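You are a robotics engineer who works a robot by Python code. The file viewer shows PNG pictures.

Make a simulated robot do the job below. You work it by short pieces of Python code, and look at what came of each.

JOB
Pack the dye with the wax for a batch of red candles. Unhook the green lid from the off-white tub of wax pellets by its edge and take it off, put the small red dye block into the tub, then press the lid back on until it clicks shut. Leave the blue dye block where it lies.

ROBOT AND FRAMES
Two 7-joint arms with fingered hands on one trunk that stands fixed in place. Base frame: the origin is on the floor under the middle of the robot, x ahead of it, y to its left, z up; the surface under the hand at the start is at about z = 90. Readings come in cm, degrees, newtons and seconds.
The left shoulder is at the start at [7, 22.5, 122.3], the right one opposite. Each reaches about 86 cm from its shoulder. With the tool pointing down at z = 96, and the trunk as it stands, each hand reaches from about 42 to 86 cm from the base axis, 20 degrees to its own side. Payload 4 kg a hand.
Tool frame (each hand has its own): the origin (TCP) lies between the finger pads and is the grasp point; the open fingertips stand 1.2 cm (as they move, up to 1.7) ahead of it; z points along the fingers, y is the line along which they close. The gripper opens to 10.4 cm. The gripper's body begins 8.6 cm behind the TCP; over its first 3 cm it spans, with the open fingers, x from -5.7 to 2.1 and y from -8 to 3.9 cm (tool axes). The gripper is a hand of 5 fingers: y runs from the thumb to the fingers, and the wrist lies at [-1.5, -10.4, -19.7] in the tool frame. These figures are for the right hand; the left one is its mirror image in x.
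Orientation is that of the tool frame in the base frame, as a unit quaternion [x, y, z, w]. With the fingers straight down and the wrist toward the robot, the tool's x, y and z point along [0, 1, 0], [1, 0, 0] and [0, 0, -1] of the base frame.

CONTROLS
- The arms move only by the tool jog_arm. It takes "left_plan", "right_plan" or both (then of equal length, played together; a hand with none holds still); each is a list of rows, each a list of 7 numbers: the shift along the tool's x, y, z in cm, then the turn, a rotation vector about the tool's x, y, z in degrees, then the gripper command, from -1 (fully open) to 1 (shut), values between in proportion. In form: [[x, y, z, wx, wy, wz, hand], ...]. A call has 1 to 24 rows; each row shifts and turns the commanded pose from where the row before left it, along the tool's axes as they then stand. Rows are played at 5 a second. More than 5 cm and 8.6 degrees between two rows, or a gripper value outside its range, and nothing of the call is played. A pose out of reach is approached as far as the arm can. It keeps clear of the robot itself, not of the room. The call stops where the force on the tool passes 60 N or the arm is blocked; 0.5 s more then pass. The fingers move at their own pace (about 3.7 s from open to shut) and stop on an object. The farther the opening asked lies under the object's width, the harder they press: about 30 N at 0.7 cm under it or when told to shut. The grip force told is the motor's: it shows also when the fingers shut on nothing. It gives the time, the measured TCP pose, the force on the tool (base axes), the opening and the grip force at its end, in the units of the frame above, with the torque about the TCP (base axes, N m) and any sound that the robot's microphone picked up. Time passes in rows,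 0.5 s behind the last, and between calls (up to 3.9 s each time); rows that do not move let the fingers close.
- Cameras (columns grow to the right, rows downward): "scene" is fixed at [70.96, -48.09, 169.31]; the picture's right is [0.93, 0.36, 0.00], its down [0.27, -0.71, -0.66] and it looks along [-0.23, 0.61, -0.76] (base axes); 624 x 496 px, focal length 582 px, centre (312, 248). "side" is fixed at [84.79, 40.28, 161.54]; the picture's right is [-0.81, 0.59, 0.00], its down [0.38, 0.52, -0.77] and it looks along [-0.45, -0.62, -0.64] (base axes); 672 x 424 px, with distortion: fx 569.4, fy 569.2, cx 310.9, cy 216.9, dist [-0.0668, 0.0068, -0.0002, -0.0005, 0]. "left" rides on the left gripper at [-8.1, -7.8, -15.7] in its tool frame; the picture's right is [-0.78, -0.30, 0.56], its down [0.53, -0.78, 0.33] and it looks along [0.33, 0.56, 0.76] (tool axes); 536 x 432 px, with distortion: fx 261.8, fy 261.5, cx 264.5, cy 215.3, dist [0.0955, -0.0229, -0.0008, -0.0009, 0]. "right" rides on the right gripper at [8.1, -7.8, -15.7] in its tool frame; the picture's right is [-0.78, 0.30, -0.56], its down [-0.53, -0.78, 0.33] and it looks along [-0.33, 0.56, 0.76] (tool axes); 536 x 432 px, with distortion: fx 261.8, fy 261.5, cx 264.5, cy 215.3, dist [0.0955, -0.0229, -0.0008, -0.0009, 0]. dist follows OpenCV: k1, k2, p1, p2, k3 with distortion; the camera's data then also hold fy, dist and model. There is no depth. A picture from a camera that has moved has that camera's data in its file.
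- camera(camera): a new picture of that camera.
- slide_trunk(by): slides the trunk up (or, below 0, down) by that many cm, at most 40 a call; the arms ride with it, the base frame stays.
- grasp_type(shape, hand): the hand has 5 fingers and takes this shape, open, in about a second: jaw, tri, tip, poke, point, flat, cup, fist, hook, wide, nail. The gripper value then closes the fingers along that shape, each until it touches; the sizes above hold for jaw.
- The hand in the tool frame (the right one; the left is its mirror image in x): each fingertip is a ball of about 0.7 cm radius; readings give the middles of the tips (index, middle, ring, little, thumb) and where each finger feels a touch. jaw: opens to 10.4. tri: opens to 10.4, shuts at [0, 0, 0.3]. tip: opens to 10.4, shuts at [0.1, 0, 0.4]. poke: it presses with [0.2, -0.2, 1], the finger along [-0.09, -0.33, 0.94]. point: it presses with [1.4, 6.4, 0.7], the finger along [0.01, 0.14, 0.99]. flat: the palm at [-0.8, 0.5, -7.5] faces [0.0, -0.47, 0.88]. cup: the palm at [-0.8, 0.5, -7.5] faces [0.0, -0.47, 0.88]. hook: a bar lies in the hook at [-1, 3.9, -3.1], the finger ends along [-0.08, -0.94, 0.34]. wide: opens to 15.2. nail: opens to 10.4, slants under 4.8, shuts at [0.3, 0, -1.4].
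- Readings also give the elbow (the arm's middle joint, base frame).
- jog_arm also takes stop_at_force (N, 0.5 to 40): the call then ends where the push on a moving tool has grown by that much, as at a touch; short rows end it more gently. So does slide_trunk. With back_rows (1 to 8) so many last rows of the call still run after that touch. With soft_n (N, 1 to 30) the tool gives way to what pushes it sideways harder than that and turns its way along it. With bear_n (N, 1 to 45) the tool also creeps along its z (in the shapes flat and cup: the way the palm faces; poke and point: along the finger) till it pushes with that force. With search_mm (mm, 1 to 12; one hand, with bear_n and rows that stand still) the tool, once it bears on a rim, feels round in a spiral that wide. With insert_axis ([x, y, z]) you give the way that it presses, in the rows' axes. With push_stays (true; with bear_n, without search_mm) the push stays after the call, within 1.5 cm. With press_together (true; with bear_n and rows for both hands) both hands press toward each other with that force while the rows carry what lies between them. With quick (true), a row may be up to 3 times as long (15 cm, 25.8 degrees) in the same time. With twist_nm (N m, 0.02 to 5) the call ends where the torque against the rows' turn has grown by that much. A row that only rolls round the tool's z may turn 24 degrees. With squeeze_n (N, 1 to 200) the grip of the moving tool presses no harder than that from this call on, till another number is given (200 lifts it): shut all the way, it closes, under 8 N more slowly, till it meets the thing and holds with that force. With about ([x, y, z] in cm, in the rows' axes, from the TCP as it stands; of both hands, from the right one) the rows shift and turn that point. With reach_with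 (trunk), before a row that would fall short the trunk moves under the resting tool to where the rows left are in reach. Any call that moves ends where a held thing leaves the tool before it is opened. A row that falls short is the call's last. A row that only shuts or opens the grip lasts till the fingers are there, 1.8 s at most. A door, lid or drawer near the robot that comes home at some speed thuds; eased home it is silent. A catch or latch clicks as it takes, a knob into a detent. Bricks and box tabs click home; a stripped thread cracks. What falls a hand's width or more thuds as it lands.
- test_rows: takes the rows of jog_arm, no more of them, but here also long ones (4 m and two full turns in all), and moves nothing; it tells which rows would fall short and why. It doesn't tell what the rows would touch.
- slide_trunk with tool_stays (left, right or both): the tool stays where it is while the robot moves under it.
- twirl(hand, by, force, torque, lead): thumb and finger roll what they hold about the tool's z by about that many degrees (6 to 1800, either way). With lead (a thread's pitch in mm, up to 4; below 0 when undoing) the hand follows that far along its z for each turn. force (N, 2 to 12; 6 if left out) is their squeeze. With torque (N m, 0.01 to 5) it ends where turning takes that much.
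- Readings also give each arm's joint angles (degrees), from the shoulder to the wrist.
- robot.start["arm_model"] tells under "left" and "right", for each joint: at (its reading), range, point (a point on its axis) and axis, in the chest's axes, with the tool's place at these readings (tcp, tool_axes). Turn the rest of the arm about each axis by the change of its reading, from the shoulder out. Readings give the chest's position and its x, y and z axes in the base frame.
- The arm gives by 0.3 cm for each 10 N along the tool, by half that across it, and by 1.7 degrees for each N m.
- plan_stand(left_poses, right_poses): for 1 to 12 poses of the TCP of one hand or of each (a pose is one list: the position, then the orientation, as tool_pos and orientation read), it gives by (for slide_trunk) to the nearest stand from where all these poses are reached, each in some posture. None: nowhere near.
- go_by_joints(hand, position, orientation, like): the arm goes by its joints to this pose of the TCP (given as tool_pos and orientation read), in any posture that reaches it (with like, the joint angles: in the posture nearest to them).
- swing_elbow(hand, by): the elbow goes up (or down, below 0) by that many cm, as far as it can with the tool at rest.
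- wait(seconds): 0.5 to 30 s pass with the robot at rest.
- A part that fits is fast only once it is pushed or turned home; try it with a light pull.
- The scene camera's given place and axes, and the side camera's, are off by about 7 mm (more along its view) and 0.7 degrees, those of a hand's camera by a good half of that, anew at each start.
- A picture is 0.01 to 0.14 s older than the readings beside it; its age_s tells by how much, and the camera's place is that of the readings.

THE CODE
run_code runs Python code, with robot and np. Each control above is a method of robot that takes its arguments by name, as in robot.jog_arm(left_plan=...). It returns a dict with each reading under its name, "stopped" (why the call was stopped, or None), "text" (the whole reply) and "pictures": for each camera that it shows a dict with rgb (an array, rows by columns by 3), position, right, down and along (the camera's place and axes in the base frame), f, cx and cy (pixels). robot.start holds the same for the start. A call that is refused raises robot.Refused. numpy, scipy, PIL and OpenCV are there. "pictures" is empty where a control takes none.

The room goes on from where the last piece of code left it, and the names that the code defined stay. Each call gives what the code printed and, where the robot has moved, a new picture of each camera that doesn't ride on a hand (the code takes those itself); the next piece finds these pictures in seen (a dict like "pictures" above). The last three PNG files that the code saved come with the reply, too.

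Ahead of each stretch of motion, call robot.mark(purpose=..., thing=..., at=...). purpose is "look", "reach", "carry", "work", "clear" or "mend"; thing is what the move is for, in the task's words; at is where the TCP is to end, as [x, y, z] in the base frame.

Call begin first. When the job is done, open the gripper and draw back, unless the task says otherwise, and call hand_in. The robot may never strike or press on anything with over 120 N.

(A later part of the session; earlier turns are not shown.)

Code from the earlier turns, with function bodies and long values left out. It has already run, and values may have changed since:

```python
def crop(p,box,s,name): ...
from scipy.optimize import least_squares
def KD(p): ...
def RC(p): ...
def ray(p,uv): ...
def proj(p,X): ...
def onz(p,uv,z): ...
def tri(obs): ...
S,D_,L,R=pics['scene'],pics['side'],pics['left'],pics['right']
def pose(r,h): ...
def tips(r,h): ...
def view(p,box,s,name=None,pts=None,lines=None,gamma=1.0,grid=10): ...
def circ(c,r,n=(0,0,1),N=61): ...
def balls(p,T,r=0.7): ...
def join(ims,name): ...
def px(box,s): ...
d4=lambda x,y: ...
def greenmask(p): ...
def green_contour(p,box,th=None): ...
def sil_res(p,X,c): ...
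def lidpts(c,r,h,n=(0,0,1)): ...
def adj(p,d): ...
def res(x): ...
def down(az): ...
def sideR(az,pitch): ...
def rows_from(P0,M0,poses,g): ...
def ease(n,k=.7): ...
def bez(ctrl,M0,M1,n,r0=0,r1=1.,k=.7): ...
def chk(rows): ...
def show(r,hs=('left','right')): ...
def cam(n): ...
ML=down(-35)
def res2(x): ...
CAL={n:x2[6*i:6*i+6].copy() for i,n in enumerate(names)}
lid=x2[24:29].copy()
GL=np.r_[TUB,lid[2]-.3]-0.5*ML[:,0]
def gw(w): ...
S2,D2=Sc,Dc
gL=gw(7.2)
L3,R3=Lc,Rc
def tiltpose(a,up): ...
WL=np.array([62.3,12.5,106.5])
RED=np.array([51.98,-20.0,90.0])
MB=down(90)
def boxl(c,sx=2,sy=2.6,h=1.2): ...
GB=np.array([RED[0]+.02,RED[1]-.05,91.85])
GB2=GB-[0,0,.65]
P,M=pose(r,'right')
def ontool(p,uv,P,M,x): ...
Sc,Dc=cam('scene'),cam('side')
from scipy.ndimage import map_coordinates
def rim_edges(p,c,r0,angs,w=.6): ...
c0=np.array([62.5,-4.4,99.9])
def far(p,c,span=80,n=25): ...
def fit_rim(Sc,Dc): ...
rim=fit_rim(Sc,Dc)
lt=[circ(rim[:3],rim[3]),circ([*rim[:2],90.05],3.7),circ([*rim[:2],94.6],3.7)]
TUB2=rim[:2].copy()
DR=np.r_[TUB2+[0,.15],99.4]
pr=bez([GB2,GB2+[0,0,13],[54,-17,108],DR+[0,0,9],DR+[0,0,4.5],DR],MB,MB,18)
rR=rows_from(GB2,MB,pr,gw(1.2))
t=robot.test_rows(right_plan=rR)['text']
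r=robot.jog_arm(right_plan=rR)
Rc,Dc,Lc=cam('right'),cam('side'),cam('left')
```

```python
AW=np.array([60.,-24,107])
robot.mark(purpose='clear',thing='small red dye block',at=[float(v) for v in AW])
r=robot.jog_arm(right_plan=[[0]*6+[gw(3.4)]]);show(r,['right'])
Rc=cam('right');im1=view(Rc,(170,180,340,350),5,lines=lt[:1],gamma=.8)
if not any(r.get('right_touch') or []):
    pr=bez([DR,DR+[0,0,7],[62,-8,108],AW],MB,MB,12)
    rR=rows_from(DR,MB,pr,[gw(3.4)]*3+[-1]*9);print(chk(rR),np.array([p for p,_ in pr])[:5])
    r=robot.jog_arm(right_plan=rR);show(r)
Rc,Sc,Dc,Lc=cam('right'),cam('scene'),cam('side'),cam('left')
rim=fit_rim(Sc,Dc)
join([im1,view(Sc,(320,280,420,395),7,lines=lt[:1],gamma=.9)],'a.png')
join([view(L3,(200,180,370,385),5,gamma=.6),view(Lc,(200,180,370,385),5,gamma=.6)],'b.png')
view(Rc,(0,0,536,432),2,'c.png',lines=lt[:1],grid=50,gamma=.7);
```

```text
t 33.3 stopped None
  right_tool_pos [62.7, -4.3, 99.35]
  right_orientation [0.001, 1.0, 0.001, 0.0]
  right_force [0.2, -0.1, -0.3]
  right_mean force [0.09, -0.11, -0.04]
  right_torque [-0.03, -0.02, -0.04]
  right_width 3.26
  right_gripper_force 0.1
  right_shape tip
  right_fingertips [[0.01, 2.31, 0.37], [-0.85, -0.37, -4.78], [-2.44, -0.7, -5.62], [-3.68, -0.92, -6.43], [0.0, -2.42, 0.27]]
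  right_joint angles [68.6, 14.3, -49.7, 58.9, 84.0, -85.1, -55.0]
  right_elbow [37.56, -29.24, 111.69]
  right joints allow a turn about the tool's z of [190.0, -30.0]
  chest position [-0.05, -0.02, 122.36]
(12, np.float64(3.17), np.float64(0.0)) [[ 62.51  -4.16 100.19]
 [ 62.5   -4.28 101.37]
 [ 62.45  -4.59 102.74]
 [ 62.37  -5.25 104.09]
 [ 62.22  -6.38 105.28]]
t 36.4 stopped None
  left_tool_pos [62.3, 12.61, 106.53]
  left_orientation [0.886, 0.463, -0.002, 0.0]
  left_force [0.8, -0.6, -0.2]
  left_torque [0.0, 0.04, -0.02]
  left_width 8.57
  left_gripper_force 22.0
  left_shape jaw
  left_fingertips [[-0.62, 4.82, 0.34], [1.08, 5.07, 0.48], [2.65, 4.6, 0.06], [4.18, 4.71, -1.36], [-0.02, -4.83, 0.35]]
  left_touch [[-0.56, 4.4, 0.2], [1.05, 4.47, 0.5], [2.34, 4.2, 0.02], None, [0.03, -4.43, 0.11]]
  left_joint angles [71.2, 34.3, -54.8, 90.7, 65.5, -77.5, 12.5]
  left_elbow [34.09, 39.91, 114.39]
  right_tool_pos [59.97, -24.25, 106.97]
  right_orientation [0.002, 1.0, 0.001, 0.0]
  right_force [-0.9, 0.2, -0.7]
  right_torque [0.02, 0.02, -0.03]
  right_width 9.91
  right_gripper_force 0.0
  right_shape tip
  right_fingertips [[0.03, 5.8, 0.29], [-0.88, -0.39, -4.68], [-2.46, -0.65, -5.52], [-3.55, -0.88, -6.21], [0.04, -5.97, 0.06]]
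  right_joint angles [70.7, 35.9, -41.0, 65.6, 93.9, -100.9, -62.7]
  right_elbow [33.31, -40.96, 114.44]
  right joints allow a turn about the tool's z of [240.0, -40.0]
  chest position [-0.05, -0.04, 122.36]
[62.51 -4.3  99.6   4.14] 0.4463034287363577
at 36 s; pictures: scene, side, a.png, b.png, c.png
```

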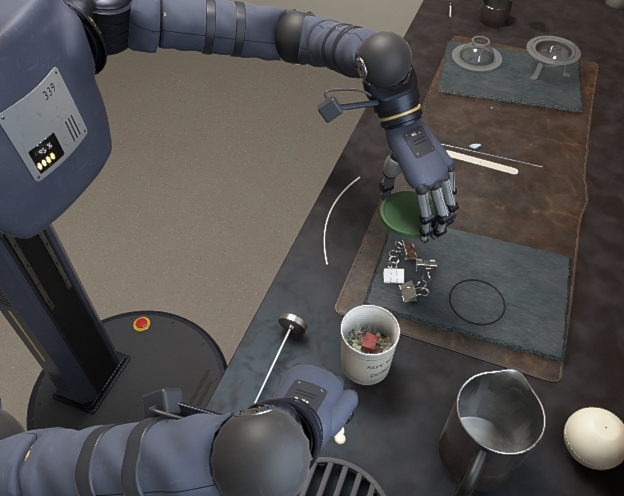

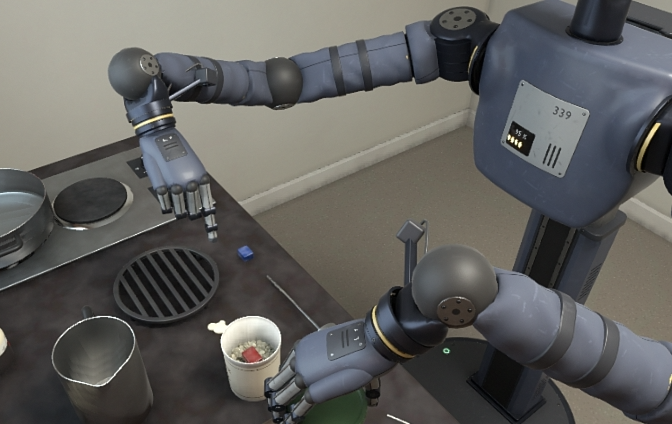

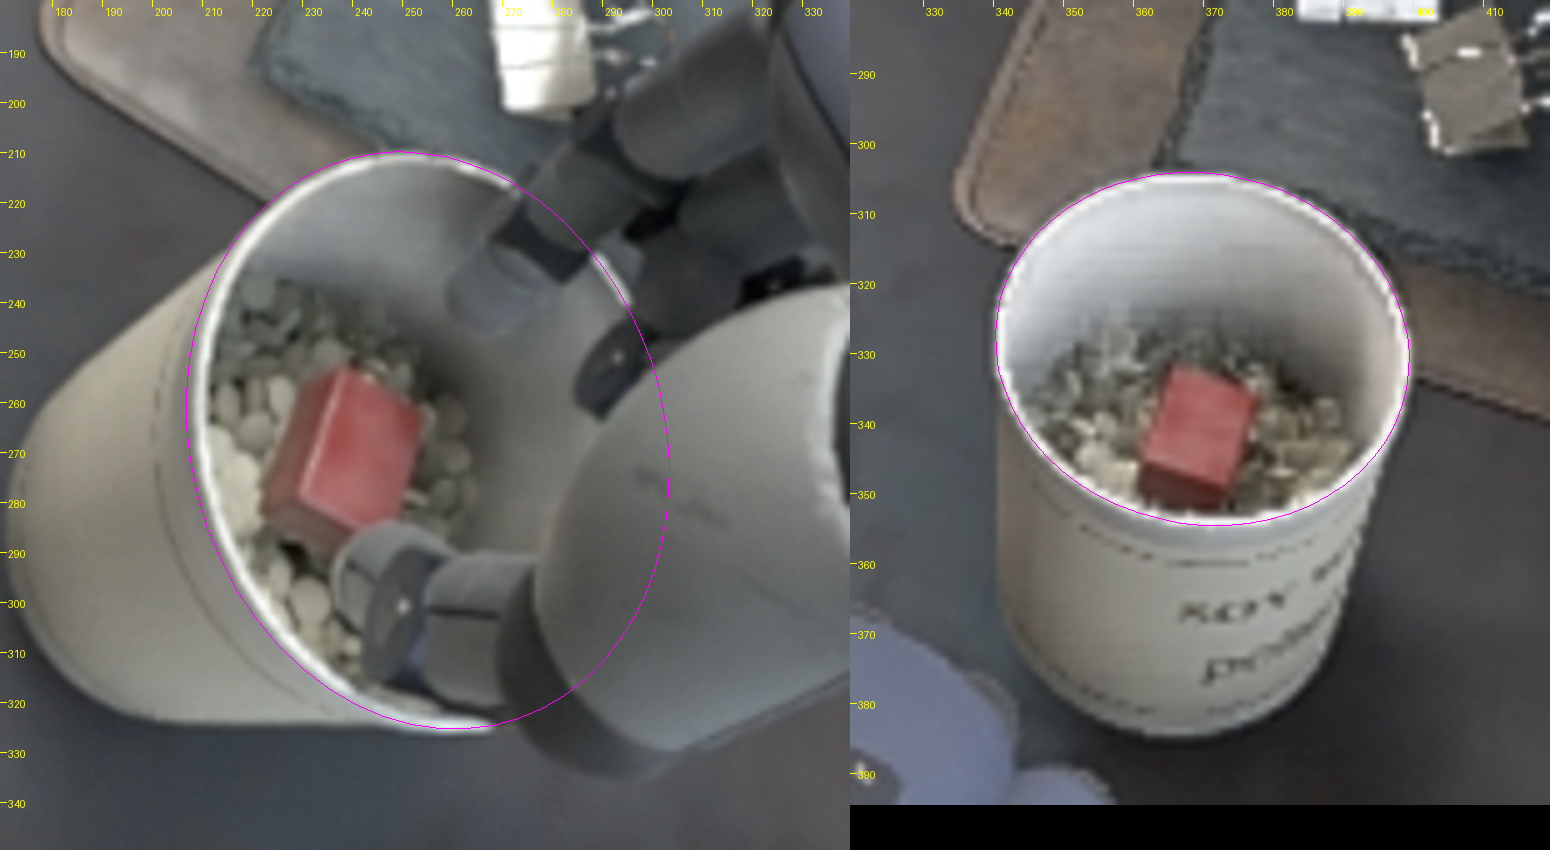

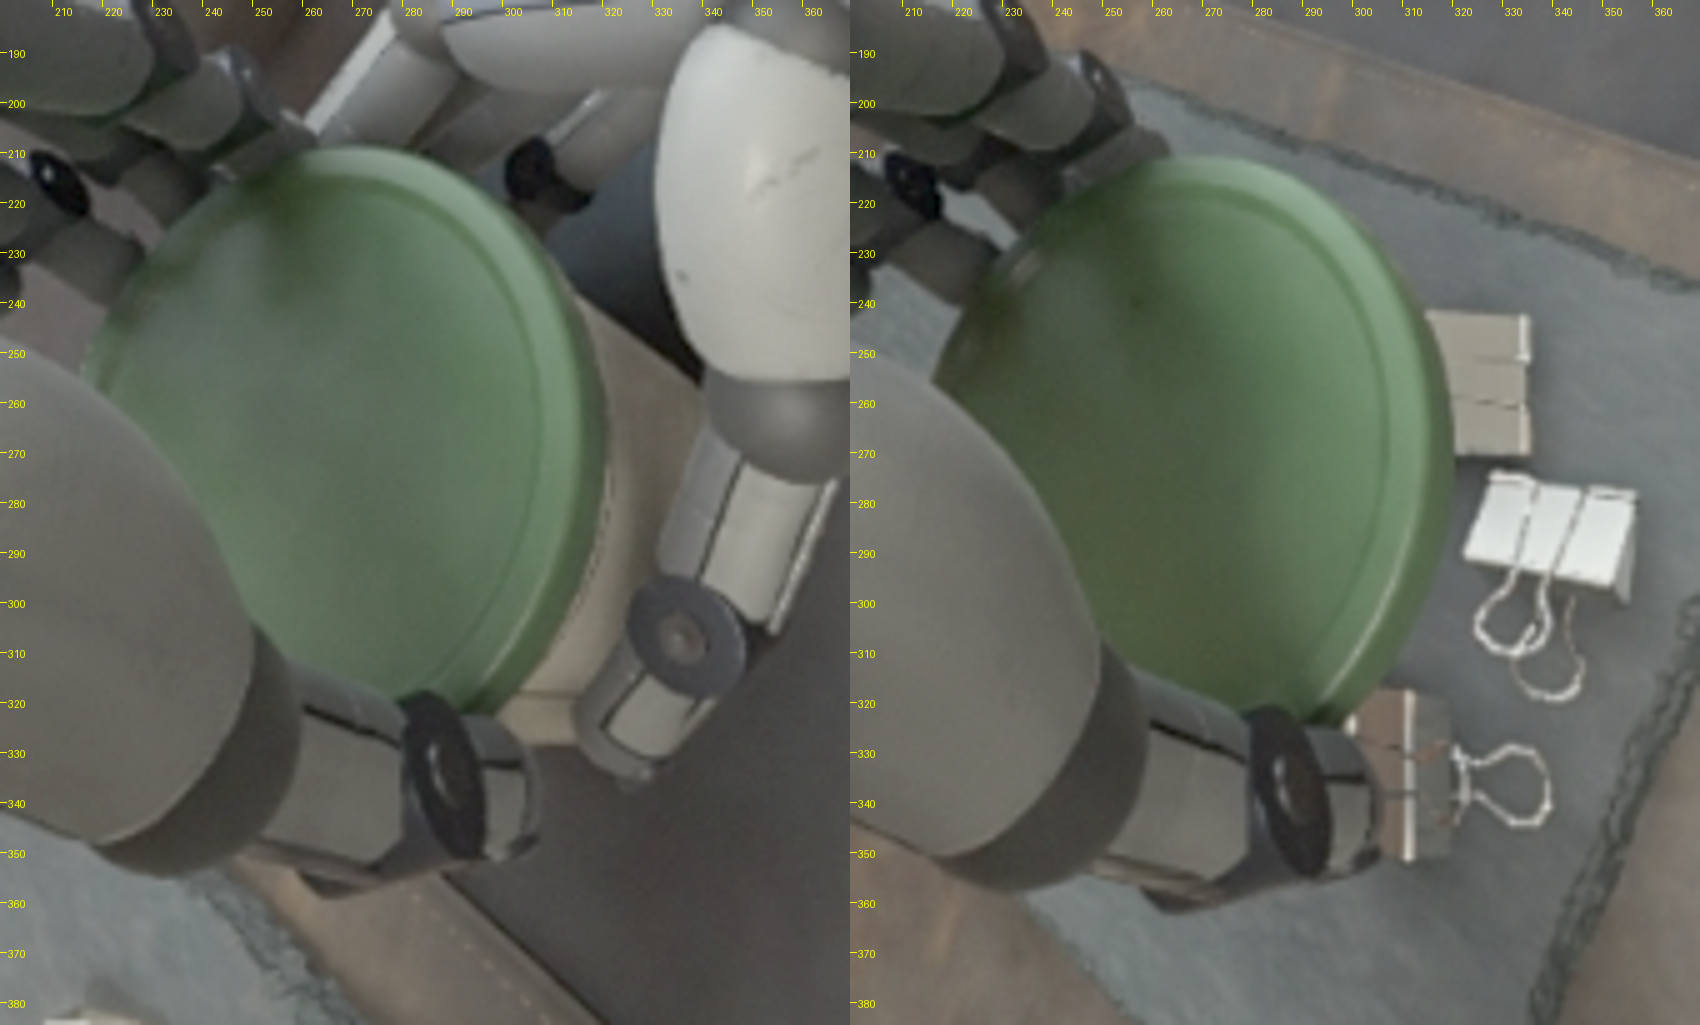

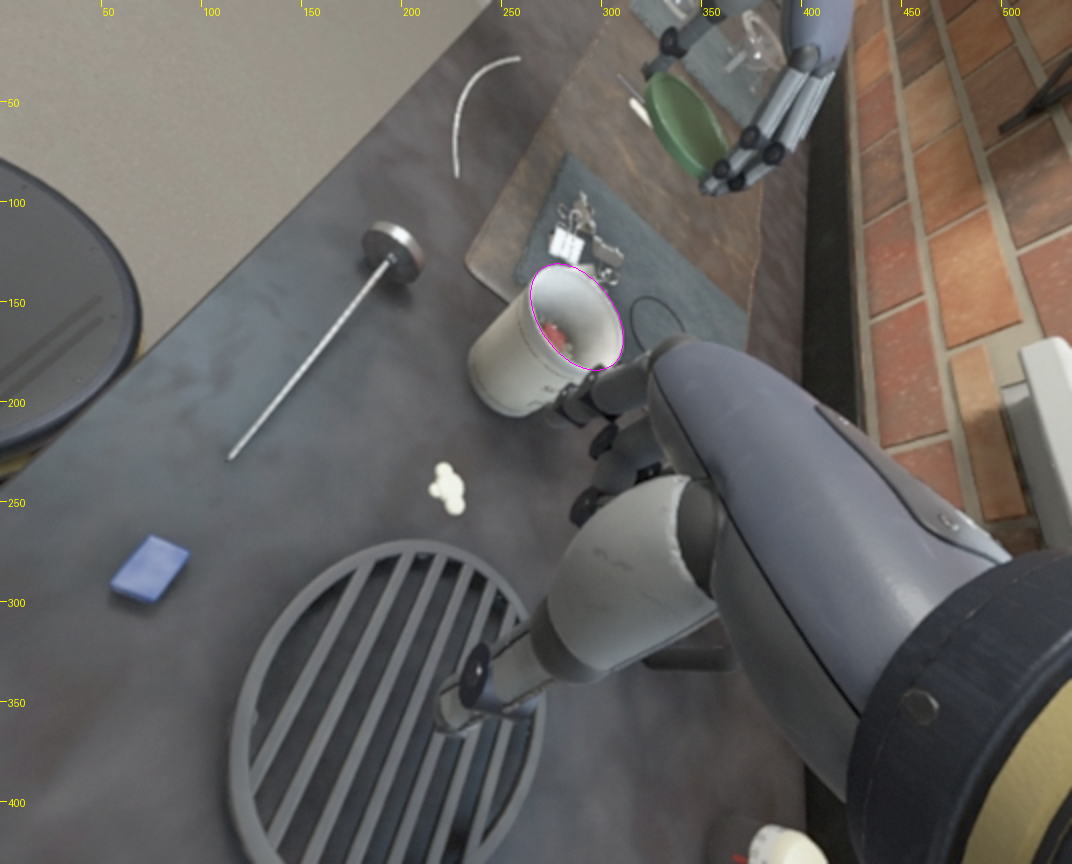

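```python
GL2=GL+[-.04,-.1,0]
HL=GL2+[0,0,1.6]
pl=bez([WL,[62.3,2,107],HL+[0,0,4],HL],ML,ML,12)
rows=rows_from(WL,ML,pl,gL);print(chk(rows))
robot.mark(purpose='carry',thing='green lid',at=[float(v) for v in GL2])
r=robot.jog_arm(left_plan=rows);show(r,['left']);print(HL)
Rc,Sc,Dc,Lc=cam('right'),cam('scene'),cam('side'),cam('left')
c=np.r_[TUB2,lid[2]+1.6]
ll=[circ(c,lid[3]-.2),circ(c-[0,0,lid[4]],lid[3])]
join([view(Sc,(325,280,415,375),8,lines=ll,gamma=.7),view(Dc,(205,295,295,390),8,lines=ll,gamma=.7)],'a.png')
join([view(Rc,(240,105,340,205),8,lines=ll,gamma=.7),view(Lc,(200,180,370,385),4,gamma=.6)],'b.png')
```

```text
(12, np.float64(2.5), np.float64(0.0))
t 39.2 stopped None
  left_tool_pos [62.35, -4.67, 101.49]
  left_orientation [0.886, 0.464, -0.002, 0.0]
  left_force [0.0, 0.5, 0.0]
  left_torque [0.03, -0.03, -0.01]
  left_width 8.54
  left_gripper_force 22.4
  left_shape jaw
  left_fingertips [[-0.62, 4.82, 0.34], [1.08, 5.07, 0.48], [2.78, 4.6, 0.01], [4.18, 4.71, -1.36], [-0.02, -4.83, 0.35]]
  left_touch [[-0.47, 4.46, 0.24], [1.02, 4.47, 0.51], [2.45, 4.04, 0.03], None, [0.13, -4.38, 0.09]]
  left_joint angles [71.3, 11.8, -63.9, 79.8, 51.6, -73.7, 25.4]
  left_elbow [38.12, 27.37, 112.71]
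  left joints allow a turn about the tool's z of [80.0, -100.0]
  chest position [-0.03, -0.07, 122.36]
[ 62.27  -4.72 101.44]
at 40 s; pictures: scene, side, a.png, b.png
```

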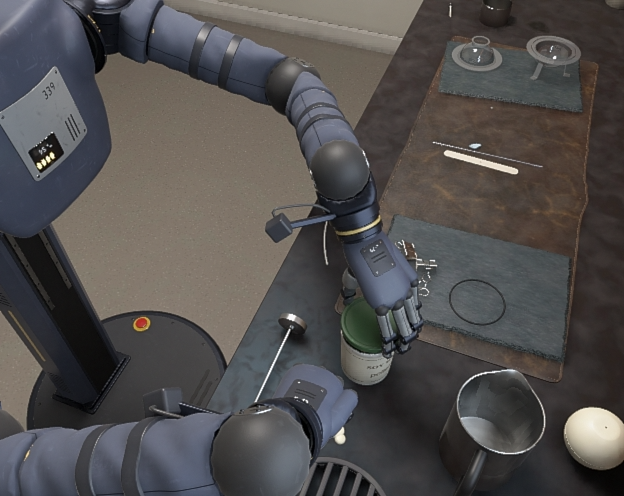

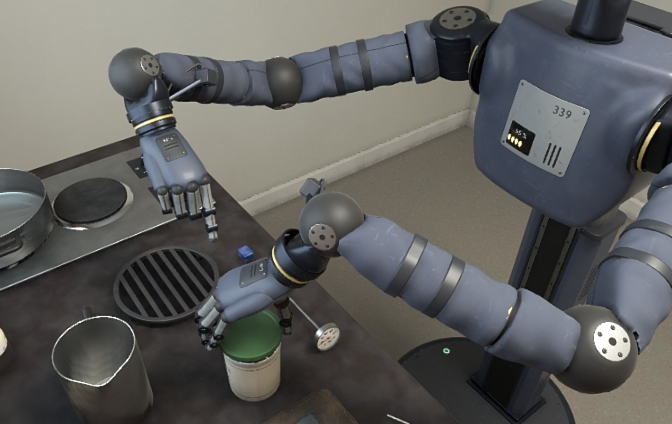

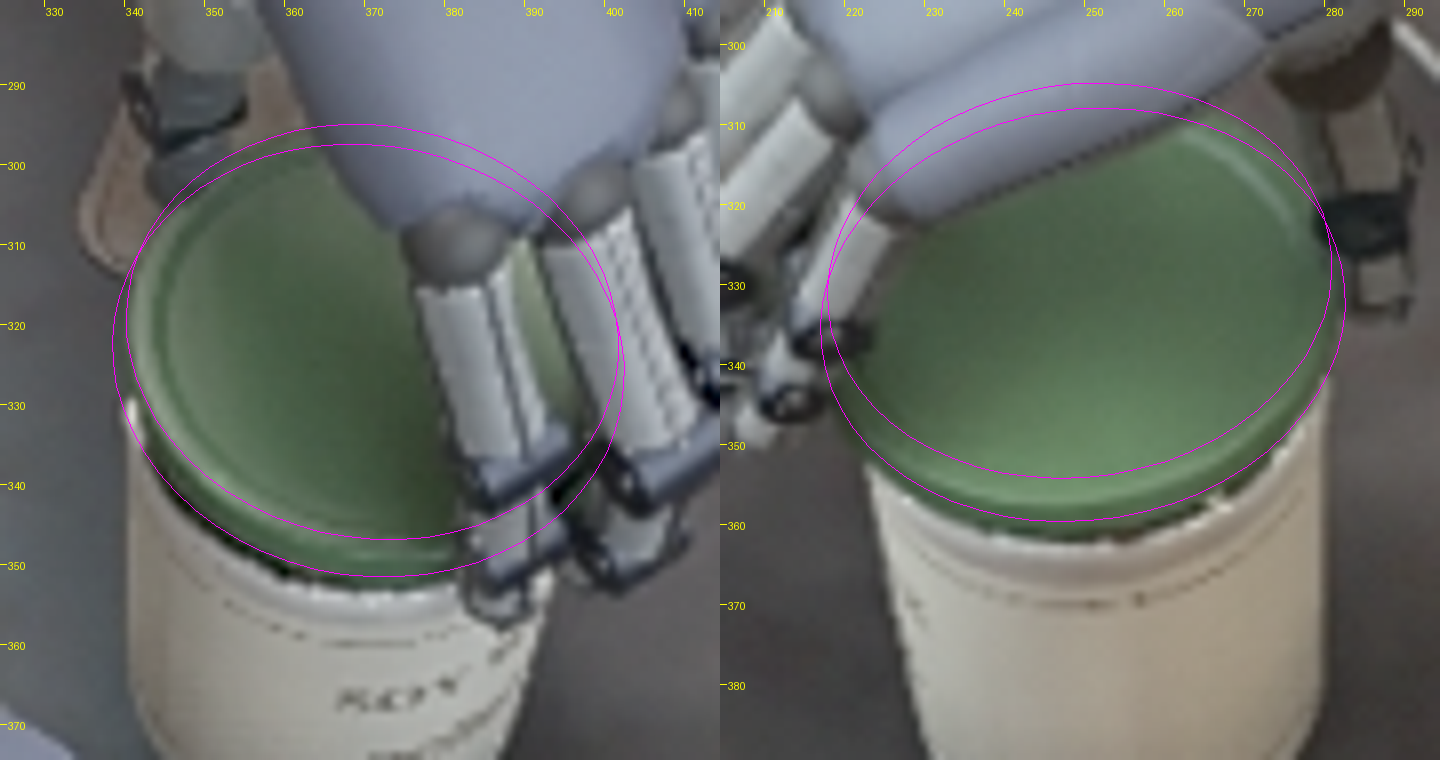

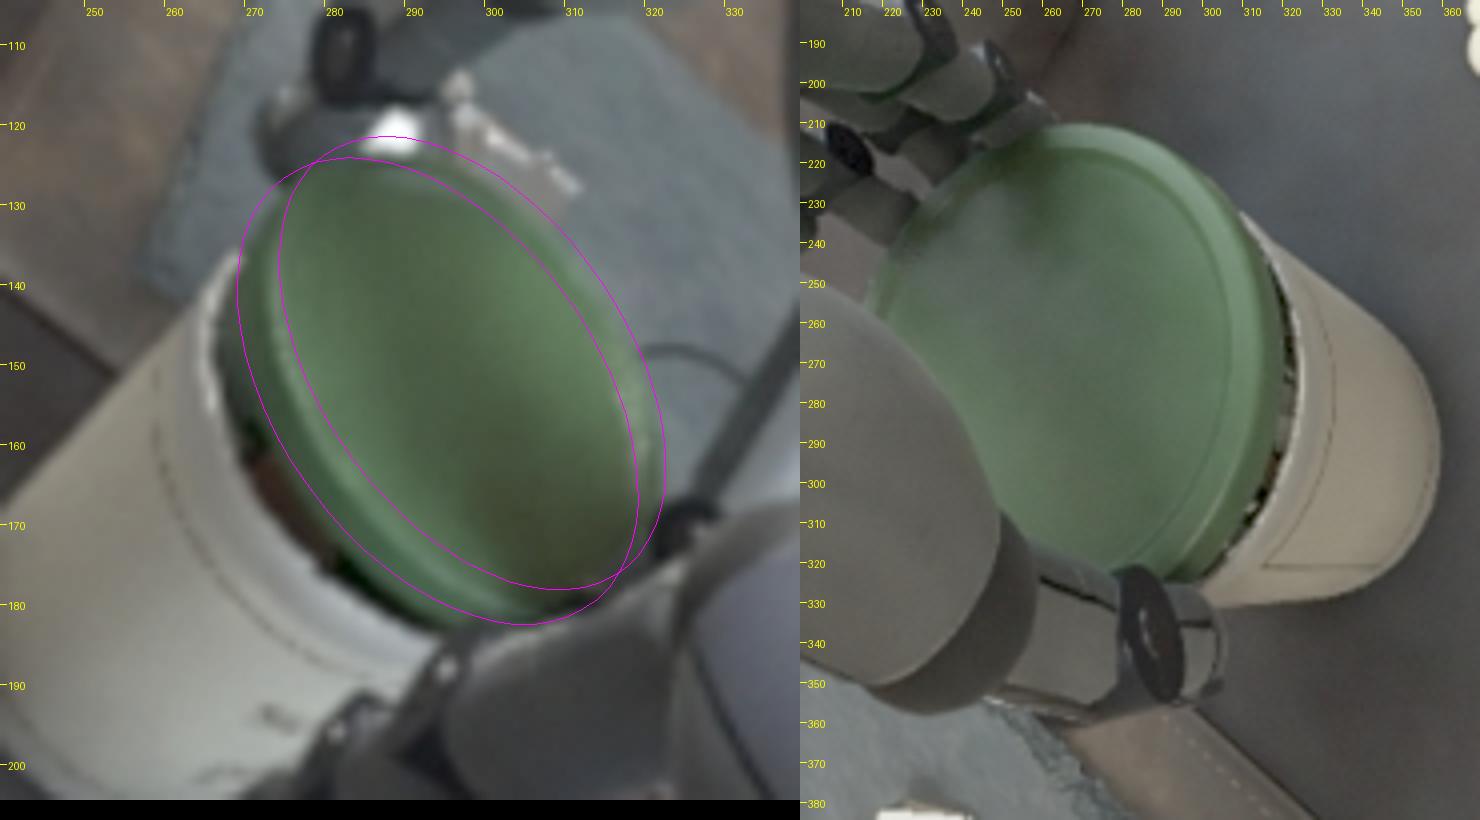

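```python
def avg(n,N=6):
    ps=[cam(n) for _ in range(N)];q=dict(ps[0]);q['rgb']=np.mean([p['rgb'] for p in ps],0).round().astype(np.uint8);return q
Sa,Da,Ra=avg('scene'),avg('side'),avg('right')
def gedge(p,c,angs):
    a=p['rgb'].astype(float);g=(a[...,1]-(a[...,0]+a[...,2])/2)
    from scipy.spatial import ConvexHull
    uv=proj(p,lidpts(c,lid[3],lid[4]));ce=uv.mean(0);eq=ConvexHull(uv).equations;out=[]
    for t in np.radians(angs):
        d=np.array([np.cos(t),np.sin(t)]);den=eq[:,:2]@d;ok=den>1e-6;r0=(-(eq[:,:2]@ce+eq[:,2])[ok]/den[ok]).min()
        rs=np.linspace(r0-5,r0+6,111);P=ce+np.outer(rs,d);v=map_coordinates(g,[P[:,1],P[:,0]],order=1)
        i=np.where(v>7)[0]
        if len(i) and i[-1]<110: out.append(P[i[-1]])
    return np.array(out)
aS=np.r_[np.arange(75,200,6),np.arange(222,250,6)];aD=np.r_[np.arange(5,160,6),np.arange(-58,-38,6)];aR=np.r_[np.arange(95,225,6),np.arange(-90,10,6)]
def fitlid(obs,c,tilt=False):
    E=[(p,gedge(p,c,a)) for p,a in obs]
    def f(x):
        n=[x[4],x[5],1] if tilt else [0,0,1]
        return np.concatenate([sil_res(p,lidpts(x[:3],x[3],lid[4],n),e) for p,e in E]+[[(x[3]-4.45)/.05,x[4],x[5]]])
    s=least_squares(f,np.r_[c,4.45,0,0],loss='soft_l1',f_scale=.4);print(s.x[:4],np.degrees(s.x[4:]),np.std(s.fun).round(2));return s.x
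S0,D0=adj(S,CAL['scene']),adj(D_,CAL['side'])
print('start');fitlid([(S0,aS),(D0,aD)],lid[:3]);fitlid([(S0,aS),(D0,aD)],lid[:3],True)
print('held tub');fitlid([(S2,aS),(D2,aD)],lid[:3]);fitlid([(S2,aS),(D2,aD)],lid[:3],True)
print('now');fitlid([(Sa,aS),(Da,aD)],c);fitlid([(Sa,aS),(Da,aD)],c,True)
xl=fitlid([(Sa,aS),(Da,aD),(Ra,aR)],c);fitlid([(Sa,aS),(Da,aD),(Ra,aR)],c,True)
lb=[circ([*TUB2,90.05],3.7),circ([*TUB2,97.9],4.0)]
join([view(S0,(330,335,410,395),8,lines=lb,gamma=.7),view(Sa,(330,335,410,395),8,lines=lb,gamma=.7)],'a.png')
join([view(D0,(210,345,290,410),8,lines=lb,gamma=.7),view(Da,(210,345,290,410),8,lines=lb,gamma=.7)],'b.png')
```

```text
start
[ 62.62  -4.13 100.03   4.54] [0. 0.] 0.62
[62.6  -4.15 99.97  4.5 ] [2.3  0.47] 0.6
held tub
[62.73 -4.2  99.99  4.45] [0. 0.] 0.59
[ 62.72  -4.24 100.     4.44] [1.72 1.54] 0.62
now
[ 62.69  -4.23 101.47   4.43] [0. 0.] 0.54
[ 62.63  -4.23 101.36   4.36] [ 3.68 -0.73] 0.51
[ 62.73  -4.26 101.56   4.5 ] [0. 0.] 0.67
[ 62.72  -4.2  101.47   4.45] [-0.5  -1.92] 0.56
at 40 s; pictures: a.png, b.png
```

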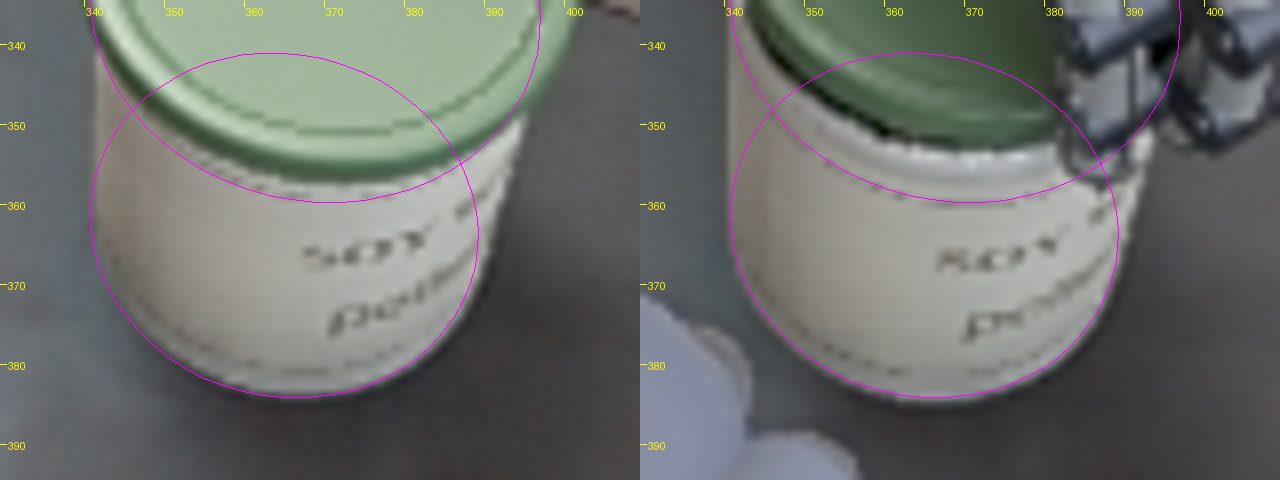

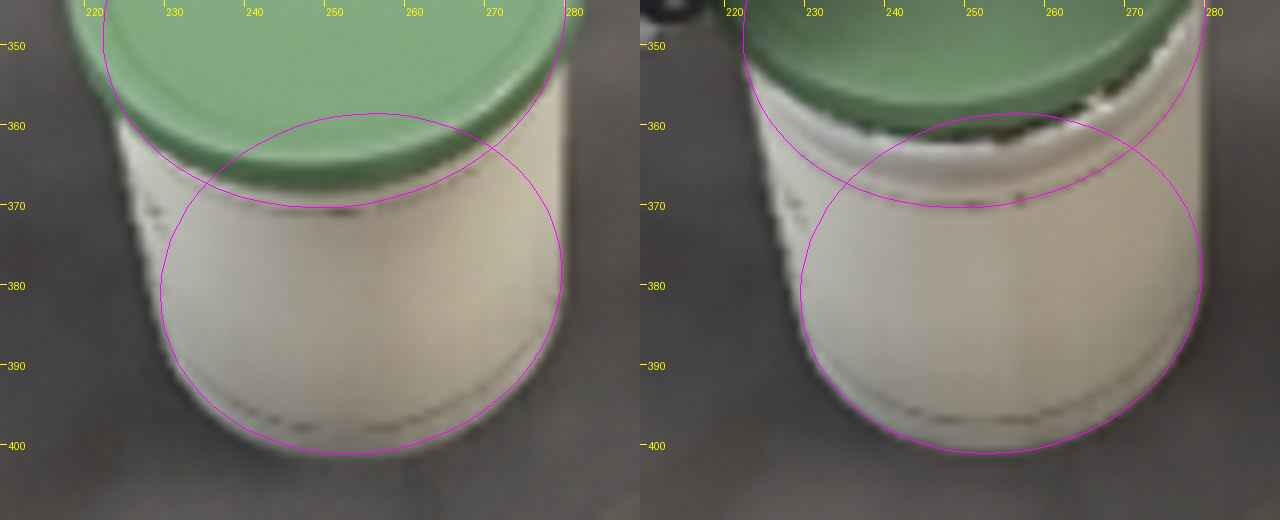

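```python
corr=np.array([-.17,-.06,0])
pl=[(HL+corr*.7-[0,0,.2],ML),(HL+corr-[0,0,.5],ML)]+[(HL+corr-[0,0,.5+.24*i],ML) for i in range(1,9)]
robot.mark(purpose='work',thing='green lid',at=[float(v) for v in HL+corr-[0,0,1.5]])
r=robot.jog_arm(left_plan=rows_from(HL,ML,pl,gL),stop_at_force=25);show(r,['left']);print(pl[-1][0])
Rc,Sc,Dc,Lc=avg('right'),avg('scene'),avg('side'),cam('left')
c=np.r_[TUB2,lid[2]-.1]
ll=[circ(c,lid[3]-.2),circ(c-[0,0,lid[4]],lid[3])]
fitlid([(Sc,aS),(Dc,aD)],c);fitlid([(Sc,aS),(Dc,aD),(Rc,aR)],c,True)
join([view(Sc,(325,280,415,390),8,lines=ll,gamma=.7),view(Dc,(205,295,295,405),8,lines=ll,gamma=.7)],'a.png')
join([view(Rc,(240,105,340,205),8,lines=ll,gamma=.7),view(Lc,(200,180,370,385),4,gamma=.6)],'b.png')
```

```text
t 42.4 stopped None
  left_tool_pos [62.2, -4.8, 99.72]
  left_orientation [0.886, 0.463, 0.002, 0.005]
  left_force [-0.4, 1.6, 10.8]
  left_torque [0.02, -0.1, 0.03]
  left_width 8.55
  left_gripper_force 21.6
  left_shape jaw
  left_fingertips [[-0.57, 4.67, 0.4], [1.08, 5.07, 0.48], [2.81, 4.62, 0.12], [4.18, 4.71, -1.36], [0.1, -4.93, 0.27]]
  left_touch [[-0.54, 4.27, 0.27], [0.91, 4.48, 0.49], [2.56, 4.16, 0.1], None, [0.05, -4.47, 0.03]]
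  left_joint angles [70.1, 12.4, -65.7, 80.3, 50.6, -71.2, 26.5]
  left_elbow [37.92, 27.66, 111.91]
  left joints allow a turn about the tool's z of [80.0, -100.0]
  chest position [-0.01, 0.01, 122.39]
[62.1  -4.78 99.02]
[62.45 -4.33 99.99  4.44] [0. 0.] 0.72
[ 62.57  -4.34 100.13   4.51] [-1.13 -0.43] 0.75
at 44 s; pictures: scene, side, a.png, b.png
```

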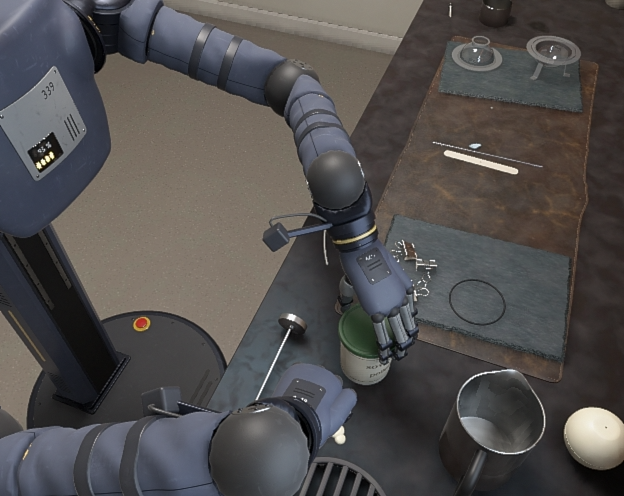

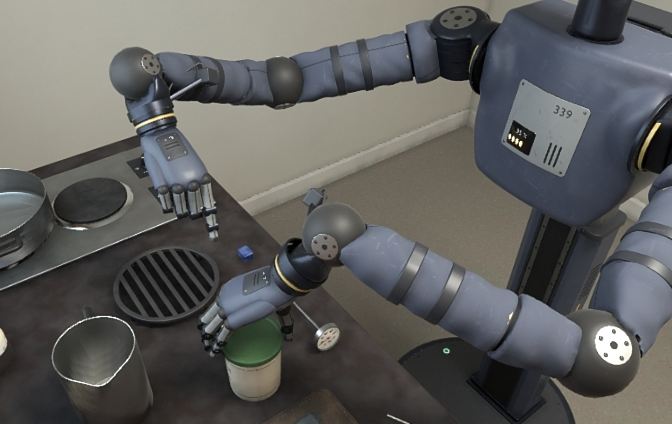

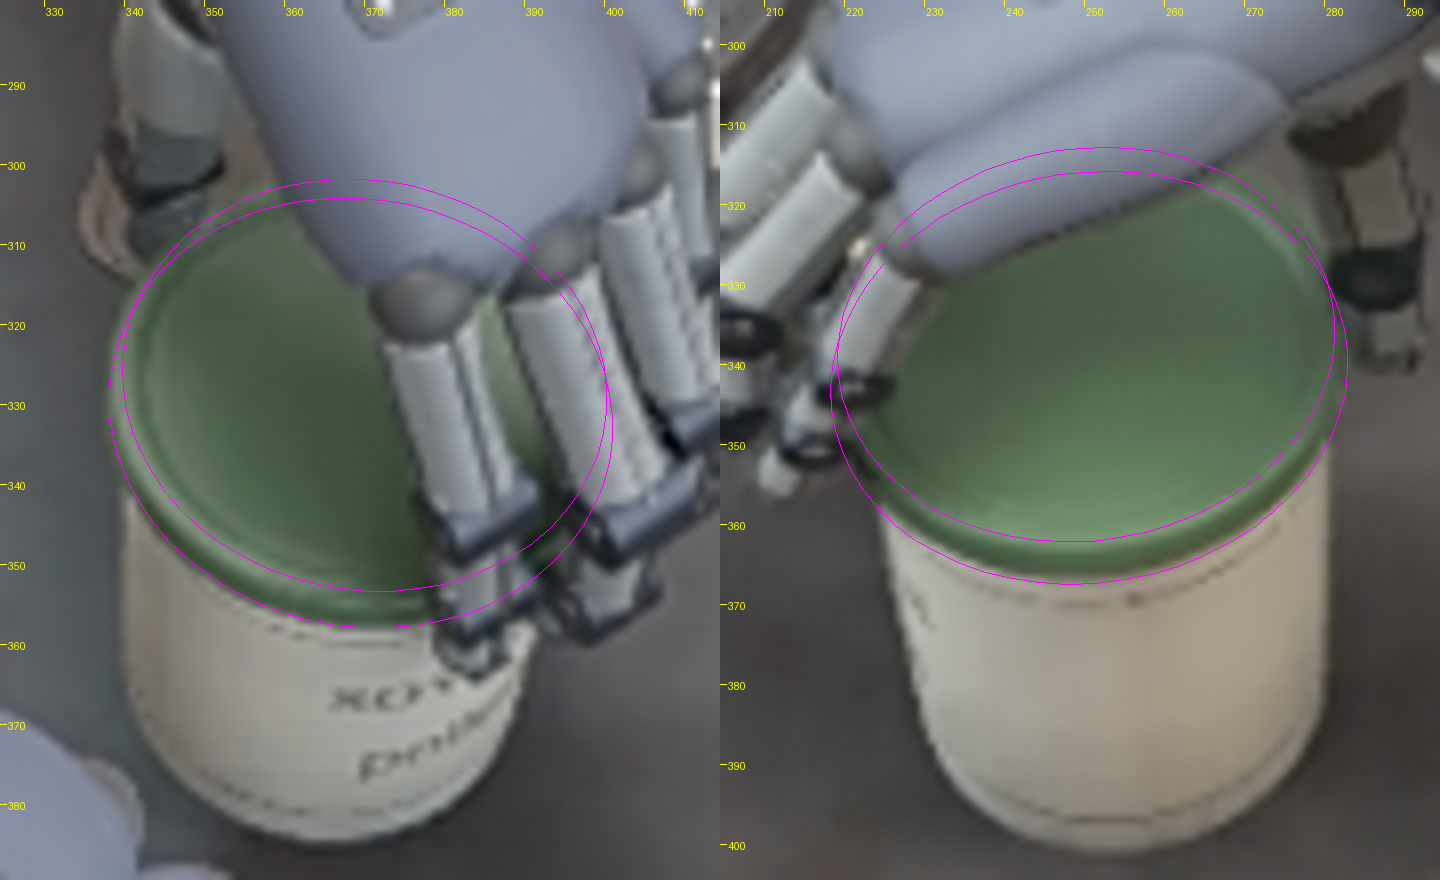

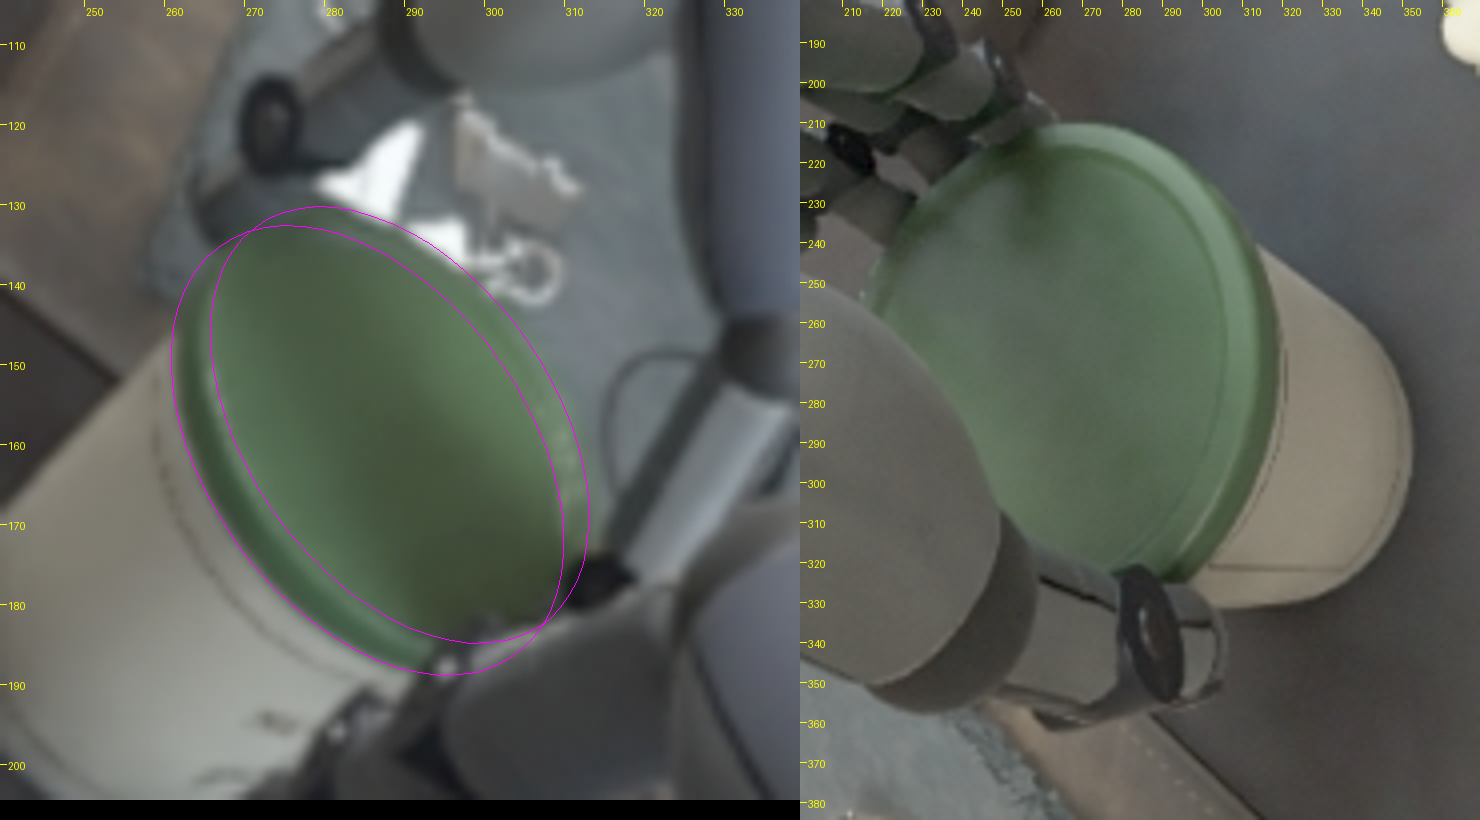

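```python
r=robot.jog_arm(left_plan=[[0]*6+[gL]]*6,bear_n=25,squeeze_n=30);show(r,['left'])
Rc,Sc,Dc,Lc=avg('right'),avg('scene'),avg('side'),cam('left')
fitlid([(Sc,aS),(Dc,aD)],c);fitlid([(Sc,aS),(Dc,aD),(Rc,aR)],c,True)
join([view(Sc,(325,280,415,390),8,lines=ll,gamma=.7),view(Dc,(205,295,295,405),8,lines=ll,gamma=.7)],'a.png')
join([view(Rc,(240,105,340,205),8,lines=ll,gamma=.7),view(Lc,(200,180,370,385),4,gamma=.6)],'b.png')
```

```text
t 45.9 stopped None
  left_tool_pos [61.97, -4.89, 99.31]
  left_orientation [0.885, 0.465, 0.003, 0.006]
  left_force [-1.2, 2.3, 22.3]
  left_mean force [0.14, 1.89, 18.99]
  left_torque [0.08, -0.03, 0.11]
  left_width 8.1
  left_gripper_force 29.8
  left_shape jaw
  left_fingertips [[-0.57, 4.67, 0.4], [1.15, 5.02, 0.37], [2.88, 4.49, -0.09], [4.19, 4.59, -1.45], [-0.02, -4.7, 0.26]]
  left_touch [[-0.58, 4.46, 0.07], [1.11, 4.49, 0.23], [2.54, 4.21, -0.01], None, [-0.07, -4.25, -0.11]]
  left_joint angles [69.4, 12.4, -65.9, 80.3, 49.8, -70.5, 26.6]
  left_elbow [37.71, 28.04, 111.67]
  left joints allow a turn about the tool's z of [80.0, -100.0]
  chest position [-0.27, 0.07, 122.34]
  heard snap
[62.45 -4.32 99.76  4.38] [0. 0.] 0.72
[62.57 -4.32 99.87  4.45] [-2.03 -0.45] 0.87
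at 48 s; pictures: scene, side, a.png, b.png
```

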